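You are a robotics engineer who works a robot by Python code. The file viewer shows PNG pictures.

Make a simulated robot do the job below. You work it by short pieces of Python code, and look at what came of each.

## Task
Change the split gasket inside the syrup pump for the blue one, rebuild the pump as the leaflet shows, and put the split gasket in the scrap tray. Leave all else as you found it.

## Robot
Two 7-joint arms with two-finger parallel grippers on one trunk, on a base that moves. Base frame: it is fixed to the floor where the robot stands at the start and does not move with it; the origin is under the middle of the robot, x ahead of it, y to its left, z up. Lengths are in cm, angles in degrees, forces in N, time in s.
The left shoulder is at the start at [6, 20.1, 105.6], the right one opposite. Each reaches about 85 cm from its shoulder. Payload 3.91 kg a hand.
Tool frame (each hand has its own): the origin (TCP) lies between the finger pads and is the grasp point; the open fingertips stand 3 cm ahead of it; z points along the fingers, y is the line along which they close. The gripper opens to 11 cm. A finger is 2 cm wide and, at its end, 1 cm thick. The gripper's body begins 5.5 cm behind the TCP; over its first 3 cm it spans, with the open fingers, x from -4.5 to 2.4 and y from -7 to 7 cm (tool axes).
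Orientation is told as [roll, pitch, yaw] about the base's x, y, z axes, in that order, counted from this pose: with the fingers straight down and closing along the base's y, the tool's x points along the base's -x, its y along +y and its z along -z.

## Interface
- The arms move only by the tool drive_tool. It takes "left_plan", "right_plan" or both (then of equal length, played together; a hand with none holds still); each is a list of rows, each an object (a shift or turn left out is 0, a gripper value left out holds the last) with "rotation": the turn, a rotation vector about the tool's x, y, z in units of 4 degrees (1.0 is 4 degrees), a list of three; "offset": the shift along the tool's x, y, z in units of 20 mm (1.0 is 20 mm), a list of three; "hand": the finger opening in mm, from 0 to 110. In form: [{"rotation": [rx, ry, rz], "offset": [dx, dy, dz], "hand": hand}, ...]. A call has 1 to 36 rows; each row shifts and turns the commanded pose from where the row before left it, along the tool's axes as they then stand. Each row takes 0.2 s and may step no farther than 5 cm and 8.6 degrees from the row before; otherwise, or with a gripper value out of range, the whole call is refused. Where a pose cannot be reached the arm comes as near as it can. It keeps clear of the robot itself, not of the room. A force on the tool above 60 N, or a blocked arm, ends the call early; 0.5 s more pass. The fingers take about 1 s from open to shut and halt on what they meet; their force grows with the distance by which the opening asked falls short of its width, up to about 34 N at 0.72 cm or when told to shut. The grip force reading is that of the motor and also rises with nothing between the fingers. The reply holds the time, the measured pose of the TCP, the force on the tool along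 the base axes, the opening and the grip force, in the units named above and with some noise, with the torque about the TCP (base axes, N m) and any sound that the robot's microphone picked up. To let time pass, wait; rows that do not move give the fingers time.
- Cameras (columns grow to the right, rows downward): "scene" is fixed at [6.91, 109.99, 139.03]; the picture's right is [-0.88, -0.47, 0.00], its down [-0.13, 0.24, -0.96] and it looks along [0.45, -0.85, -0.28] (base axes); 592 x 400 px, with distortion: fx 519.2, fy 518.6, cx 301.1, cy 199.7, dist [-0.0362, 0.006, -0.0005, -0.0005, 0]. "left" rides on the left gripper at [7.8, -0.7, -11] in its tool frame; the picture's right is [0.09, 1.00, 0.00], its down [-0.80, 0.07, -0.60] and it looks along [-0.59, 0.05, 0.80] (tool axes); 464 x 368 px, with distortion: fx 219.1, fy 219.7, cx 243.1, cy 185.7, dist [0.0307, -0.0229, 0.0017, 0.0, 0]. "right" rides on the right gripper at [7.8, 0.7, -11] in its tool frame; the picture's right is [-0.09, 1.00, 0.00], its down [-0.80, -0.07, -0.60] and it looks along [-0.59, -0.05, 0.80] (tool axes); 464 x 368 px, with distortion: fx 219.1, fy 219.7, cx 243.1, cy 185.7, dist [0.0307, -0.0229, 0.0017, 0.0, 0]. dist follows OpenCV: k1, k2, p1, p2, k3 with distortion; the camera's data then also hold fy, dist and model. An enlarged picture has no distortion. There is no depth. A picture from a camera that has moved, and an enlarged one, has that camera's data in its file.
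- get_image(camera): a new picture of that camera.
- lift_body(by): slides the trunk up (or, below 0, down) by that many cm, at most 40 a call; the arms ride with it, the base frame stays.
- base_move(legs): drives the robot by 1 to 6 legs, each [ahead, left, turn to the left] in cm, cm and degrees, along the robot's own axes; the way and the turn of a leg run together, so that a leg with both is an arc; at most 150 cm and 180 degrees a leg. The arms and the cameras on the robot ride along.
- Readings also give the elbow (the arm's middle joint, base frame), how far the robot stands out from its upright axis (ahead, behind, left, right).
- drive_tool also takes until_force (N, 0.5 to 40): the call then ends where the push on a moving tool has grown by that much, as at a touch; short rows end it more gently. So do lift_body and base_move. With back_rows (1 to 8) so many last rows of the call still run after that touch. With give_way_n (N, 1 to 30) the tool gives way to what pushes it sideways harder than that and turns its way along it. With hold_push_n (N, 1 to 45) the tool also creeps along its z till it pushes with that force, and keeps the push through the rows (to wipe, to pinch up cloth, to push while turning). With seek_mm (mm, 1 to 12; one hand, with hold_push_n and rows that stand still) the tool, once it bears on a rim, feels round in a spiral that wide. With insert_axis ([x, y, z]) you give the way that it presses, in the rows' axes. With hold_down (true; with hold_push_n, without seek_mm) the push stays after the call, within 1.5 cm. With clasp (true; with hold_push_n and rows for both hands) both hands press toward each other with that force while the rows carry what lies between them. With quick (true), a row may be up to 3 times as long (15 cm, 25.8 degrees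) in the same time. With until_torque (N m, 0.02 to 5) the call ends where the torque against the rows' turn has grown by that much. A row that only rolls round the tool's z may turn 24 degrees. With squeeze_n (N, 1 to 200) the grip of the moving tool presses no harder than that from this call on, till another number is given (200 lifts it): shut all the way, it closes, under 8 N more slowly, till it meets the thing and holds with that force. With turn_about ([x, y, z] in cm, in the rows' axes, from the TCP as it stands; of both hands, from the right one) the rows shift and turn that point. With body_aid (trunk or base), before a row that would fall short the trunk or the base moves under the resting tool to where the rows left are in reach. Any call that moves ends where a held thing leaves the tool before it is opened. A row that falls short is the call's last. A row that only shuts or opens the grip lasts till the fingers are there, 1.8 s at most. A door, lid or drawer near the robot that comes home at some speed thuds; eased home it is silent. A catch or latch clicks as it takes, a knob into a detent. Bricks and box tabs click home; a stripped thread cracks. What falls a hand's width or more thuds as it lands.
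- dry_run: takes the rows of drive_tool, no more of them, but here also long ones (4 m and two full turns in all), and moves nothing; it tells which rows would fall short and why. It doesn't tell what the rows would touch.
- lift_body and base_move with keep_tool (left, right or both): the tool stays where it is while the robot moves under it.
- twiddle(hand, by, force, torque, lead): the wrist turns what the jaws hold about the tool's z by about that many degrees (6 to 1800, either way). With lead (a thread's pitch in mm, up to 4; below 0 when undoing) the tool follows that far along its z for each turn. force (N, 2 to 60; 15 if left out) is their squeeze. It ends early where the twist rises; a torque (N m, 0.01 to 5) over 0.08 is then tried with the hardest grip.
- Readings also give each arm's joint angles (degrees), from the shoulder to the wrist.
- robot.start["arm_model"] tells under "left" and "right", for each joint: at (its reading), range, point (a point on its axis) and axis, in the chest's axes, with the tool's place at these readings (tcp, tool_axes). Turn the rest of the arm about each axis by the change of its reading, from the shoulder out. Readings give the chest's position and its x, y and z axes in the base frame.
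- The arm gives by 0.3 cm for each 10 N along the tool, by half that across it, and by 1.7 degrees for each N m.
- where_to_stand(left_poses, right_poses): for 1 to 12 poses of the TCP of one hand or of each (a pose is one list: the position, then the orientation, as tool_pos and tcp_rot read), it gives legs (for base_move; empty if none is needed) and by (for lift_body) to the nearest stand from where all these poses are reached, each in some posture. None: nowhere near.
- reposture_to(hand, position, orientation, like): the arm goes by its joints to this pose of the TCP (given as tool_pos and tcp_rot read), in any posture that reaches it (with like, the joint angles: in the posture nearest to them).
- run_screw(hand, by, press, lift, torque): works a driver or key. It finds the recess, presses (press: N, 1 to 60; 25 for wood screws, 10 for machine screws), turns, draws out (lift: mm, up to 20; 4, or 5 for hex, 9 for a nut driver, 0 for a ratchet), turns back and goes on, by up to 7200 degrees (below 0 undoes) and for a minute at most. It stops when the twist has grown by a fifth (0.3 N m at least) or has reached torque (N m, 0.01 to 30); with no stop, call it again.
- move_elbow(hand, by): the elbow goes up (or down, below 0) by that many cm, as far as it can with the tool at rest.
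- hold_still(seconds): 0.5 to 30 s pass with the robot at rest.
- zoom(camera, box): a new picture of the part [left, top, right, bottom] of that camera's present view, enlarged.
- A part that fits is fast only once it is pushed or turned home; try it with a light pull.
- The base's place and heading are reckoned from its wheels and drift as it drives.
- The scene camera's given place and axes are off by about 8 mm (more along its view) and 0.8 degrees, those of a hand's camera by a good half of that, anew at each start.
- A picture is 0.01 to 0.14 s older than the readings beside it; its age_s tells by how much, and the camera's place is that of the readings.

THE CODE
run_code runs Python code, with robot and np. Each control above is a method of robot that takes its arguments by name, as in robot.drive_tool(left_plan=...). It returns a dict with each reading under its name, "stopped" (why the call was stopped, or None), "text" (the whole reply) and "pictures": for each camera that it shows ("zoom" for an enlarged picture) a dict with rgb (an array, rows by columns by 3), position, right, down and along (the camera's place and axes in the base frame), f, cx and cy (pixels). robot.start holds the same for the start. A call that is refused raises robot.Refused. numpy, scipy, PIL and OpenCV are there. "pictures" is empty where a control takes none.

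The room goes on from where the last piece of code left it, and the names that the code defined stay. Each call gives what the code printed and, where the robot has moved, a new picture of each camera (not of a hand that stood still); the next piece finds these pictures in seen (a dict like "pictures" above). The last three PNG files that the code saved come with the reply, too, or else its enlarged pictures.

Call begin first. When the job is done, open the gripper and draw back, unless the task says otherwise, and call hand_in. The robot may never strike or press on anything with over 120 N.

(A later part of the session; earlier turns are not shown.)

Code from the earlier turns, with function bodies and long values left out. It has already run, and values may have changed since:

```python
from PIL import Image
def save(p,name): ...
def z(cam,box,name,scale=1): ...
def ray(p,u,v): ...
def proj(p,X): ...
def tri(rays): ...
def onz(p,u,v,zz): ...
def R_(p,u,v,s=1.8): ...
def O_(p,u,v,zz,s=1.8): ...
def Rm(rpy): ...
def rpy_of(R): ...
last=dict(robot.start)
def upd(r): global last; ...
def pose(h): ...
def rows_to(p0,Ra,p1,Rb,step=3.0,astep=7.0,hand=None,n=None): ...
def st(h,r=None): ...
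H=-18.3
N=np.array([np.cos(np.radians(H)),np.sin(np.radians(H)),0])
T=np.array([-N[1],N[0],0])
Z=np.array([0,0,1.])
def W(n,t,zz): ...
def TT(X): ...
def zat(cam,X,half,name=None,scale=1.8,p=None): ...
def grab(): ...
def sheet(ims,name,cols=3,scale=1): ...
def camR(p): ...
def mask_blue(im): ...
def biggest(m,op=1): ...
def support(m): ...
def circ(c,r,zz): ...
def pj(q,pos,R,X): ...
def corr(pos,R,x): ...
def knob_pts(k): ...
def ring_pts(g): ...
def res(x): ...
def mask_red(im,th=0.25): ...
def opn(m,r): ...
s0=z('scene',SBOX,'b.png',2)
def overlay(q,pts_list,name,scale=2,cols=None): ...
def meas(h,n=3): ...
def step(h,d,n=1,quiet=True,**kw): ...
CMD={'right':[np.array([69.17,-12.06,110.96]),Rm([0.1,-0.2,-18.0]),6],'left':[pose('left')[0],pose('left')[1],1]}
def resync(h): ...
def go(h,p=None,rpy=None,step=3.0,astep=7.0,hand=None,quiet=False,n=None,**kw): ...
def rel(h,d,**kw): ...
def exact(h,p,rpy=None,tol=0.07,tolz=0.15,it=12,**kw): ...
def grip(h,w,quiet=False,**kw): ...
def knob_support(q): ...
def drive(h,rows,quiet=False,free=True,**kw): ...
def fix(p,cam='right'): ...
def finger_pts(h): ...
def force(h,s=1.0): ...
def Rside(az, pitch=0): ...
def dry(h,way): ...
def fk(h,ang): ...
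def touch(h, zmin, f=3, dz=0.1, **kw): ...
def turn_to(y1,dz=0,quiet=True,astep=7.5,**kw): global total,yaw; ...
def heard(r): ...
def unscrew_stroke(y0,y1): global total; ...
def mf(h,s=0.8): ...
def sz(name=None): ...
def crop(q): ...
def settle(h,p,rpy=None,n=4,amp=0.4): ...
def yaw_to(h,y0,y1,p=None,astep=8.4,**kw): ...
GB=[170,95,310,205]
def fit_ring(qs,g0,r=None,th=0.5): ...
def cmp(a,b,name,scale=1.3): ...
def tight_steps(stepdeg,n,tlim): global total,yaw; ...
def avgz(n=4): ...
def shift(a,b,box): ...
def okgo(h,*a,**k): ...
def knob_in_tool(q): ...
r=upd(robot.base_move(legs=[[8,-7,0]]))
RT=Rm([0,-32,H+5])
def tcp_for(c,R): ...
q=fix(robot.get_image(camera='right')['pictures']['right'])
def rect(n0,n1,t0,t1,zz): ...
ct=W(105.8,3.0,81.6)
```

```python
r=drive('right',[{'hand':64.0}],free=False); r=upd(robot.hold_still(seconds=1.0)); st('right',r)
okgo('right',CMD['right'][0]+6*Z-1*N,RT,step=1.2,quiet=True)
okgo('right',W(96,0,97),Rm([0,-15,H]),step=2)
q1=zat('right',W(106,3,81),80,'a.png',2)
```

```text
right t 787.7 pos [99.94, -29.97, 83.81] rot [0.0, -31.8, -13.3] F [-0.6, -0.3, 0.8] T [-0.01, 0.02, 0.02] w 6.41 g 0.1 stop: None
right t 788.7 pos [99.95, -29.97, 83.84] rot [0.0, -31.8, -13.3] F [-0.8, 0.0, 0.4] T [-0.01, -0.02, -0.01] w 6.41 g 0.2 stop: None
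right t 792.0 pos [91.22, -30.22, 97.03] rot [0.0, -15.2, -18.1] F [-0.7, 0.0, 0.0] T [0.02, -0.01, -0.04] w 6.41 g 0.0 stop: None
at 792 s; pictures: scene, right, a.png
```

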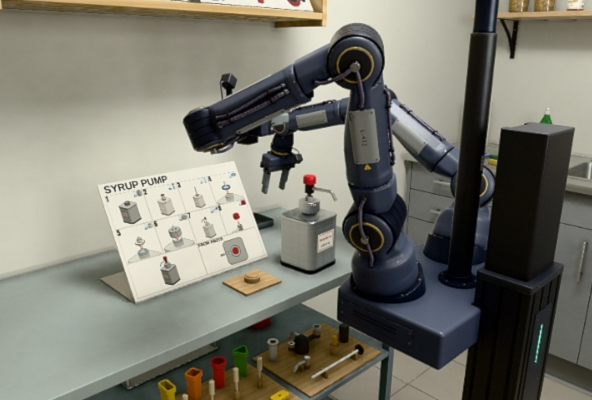

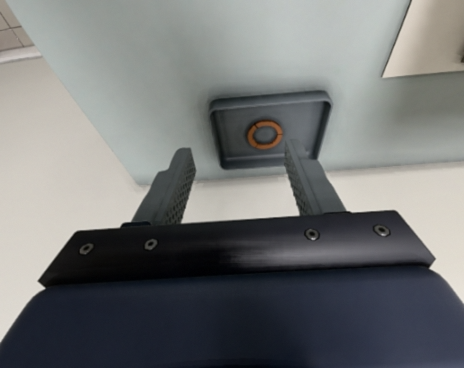

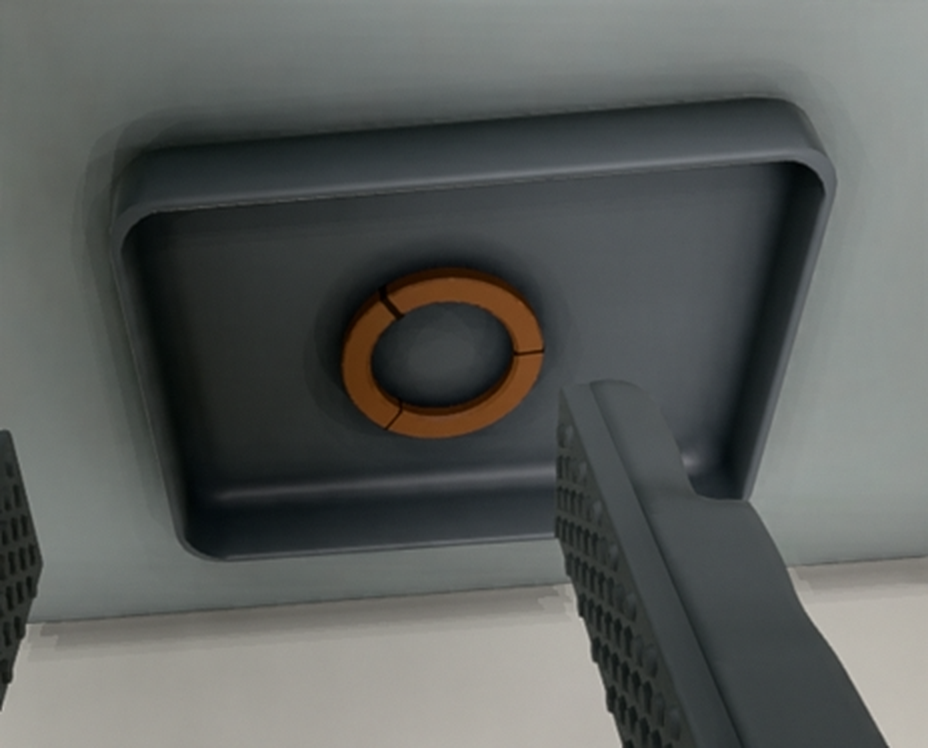

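```python
okgo('right',W(93,-2,112),Rm([0,-10,H+55]),step=2.5)
Image.fromarray(robot.get_image(camera='right')['pictures']['right']['rgb']).resize((928,736),Image.LANCZOS).save('a.png')
okgo('right',W(68,-14,120),[0,0,H],step=2.5,hand=110)
grip('left',110,quiet=True)
r=upd(robot.base_move(legs=[[-20,0,0]])); resync('right'); resync('left'); st('right'); st('left')
fin=robot.get_image(camera='scene')['pictures']['scene']
a=robot.start['pictures']['scene']['rgb'][150:400,80:410]; b=fin['rgb'][150:400,80:410]
sheet([a,b],'b.png',cols=2,scale=2.2)
sb=sz(); cmp(s0,sb,'c.png',1.0)
```

```text
right t 794.3 pos [87.47, -31.02, 112.11] rot [-0.1, -10.0, 36.8] F [-1.0, -0.4, -0.9] T [0.0, -0.03, 0.0] w 6.41 g 0.1 stop: None
right t 797.1 pos [60.05, -34.97, 120.15] rot [0.0, 0.0, -18.1] F [-0.3, 0.5, -0.7] T [0.05, -0.01, 0.01] w 11.02 g 0.0 stop: None
right t 800.8 pos [41.06, -28.5, 120.1] rot [-0.1, 0.2, -17.9] F [0.2, 0.3, -0.2] T [-0.01, 0.03, 0.01] w 11.02 g 0.0 stop: None
left t 800.8 pos [48.12, 18.61, 124.14] rot [104.7, 89.7, -169.6] F [0.0, 0.3, 0.6] T [-0.02, -0.02, -0.03] w 10.97 g 0.1 stop: None
at 801 s; pictures: scene, right, left, a.png, b.png, c.png
```

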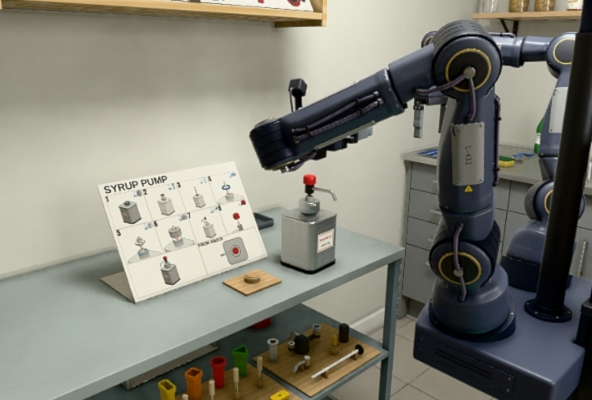

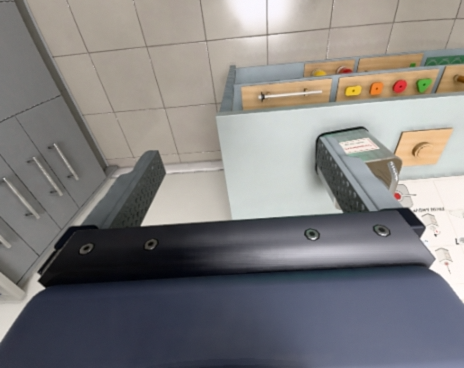

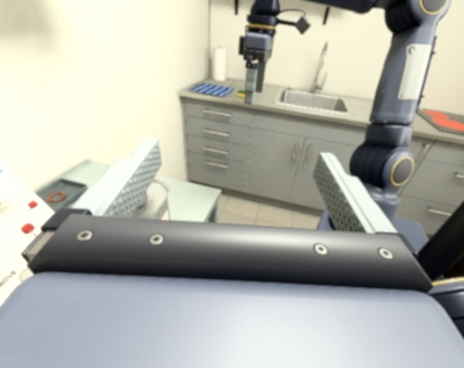

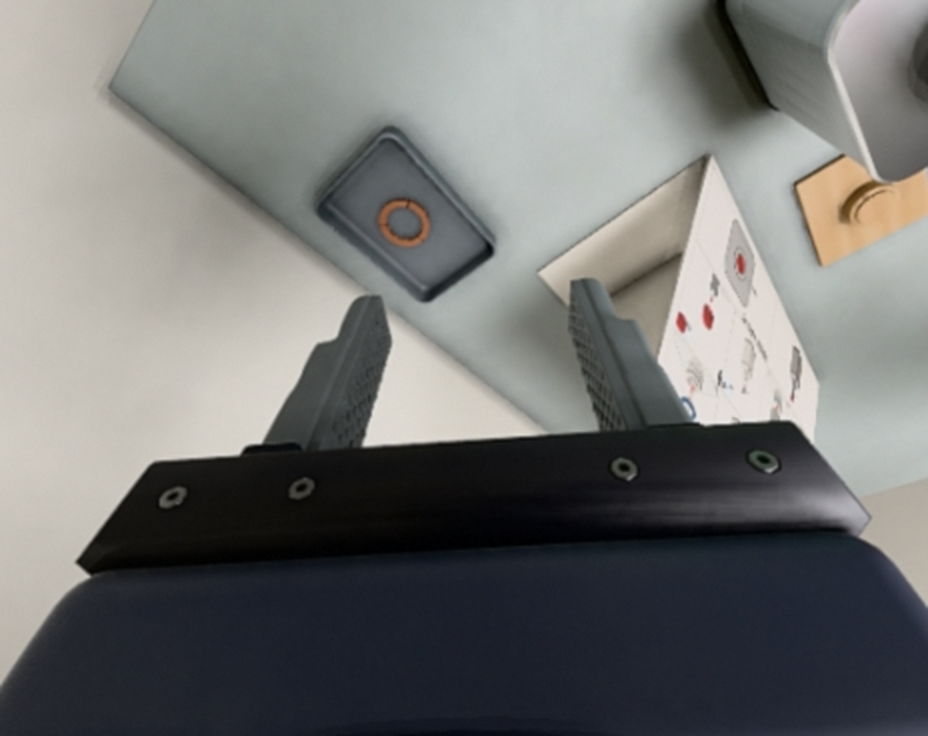

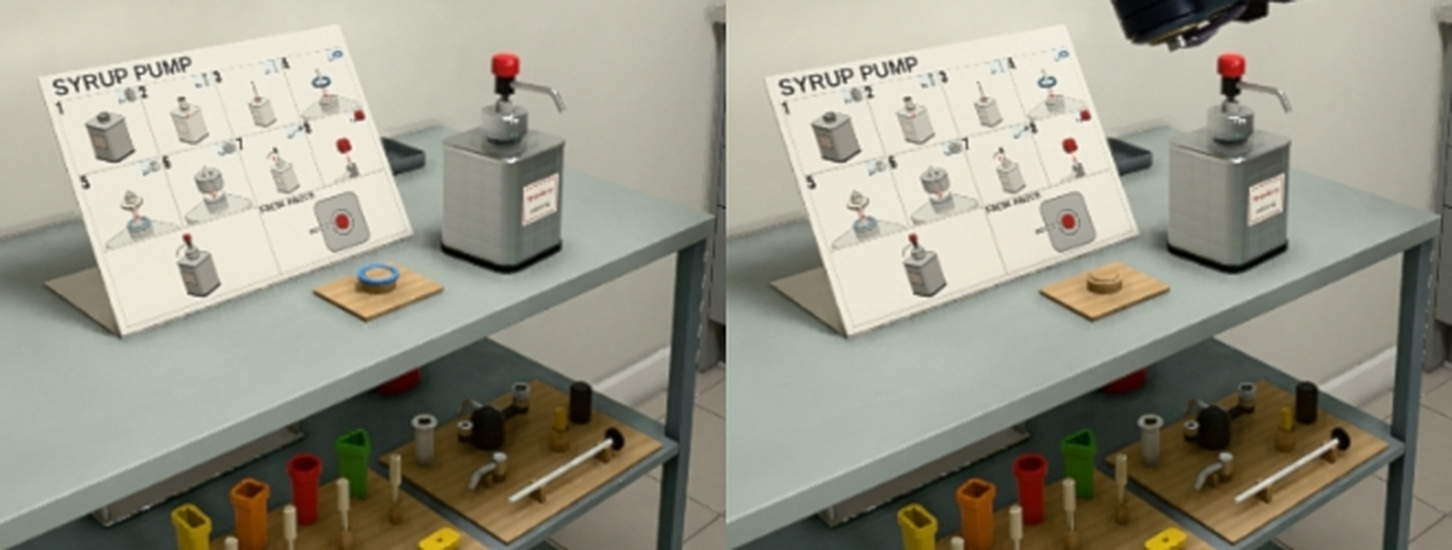

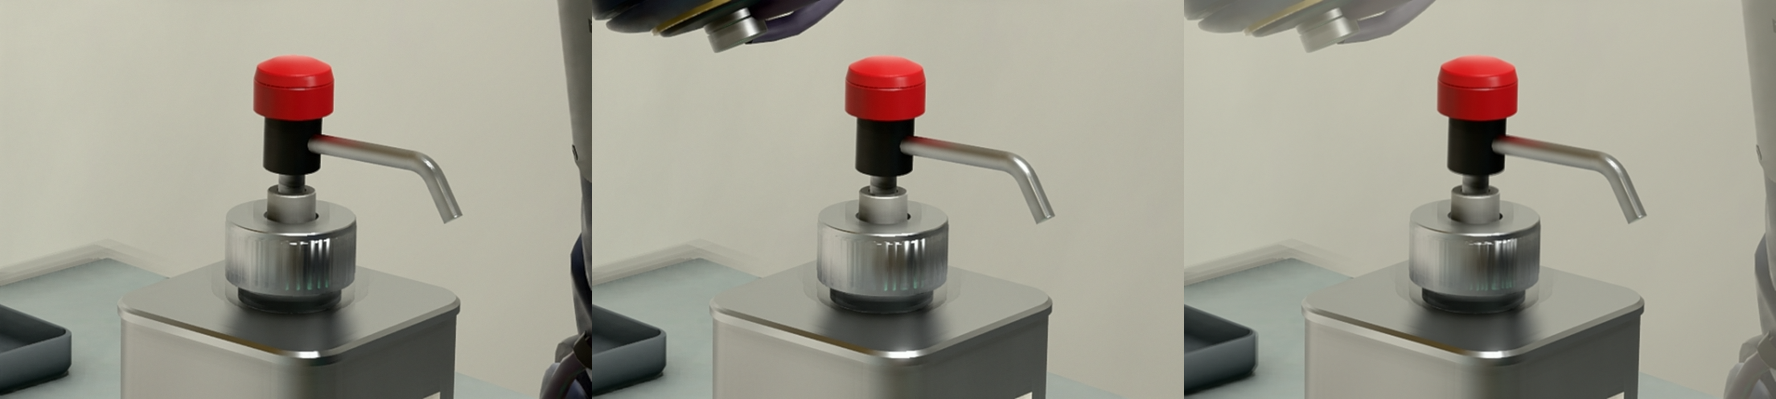

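Request:
hand_in()

```text
Handed in.
```

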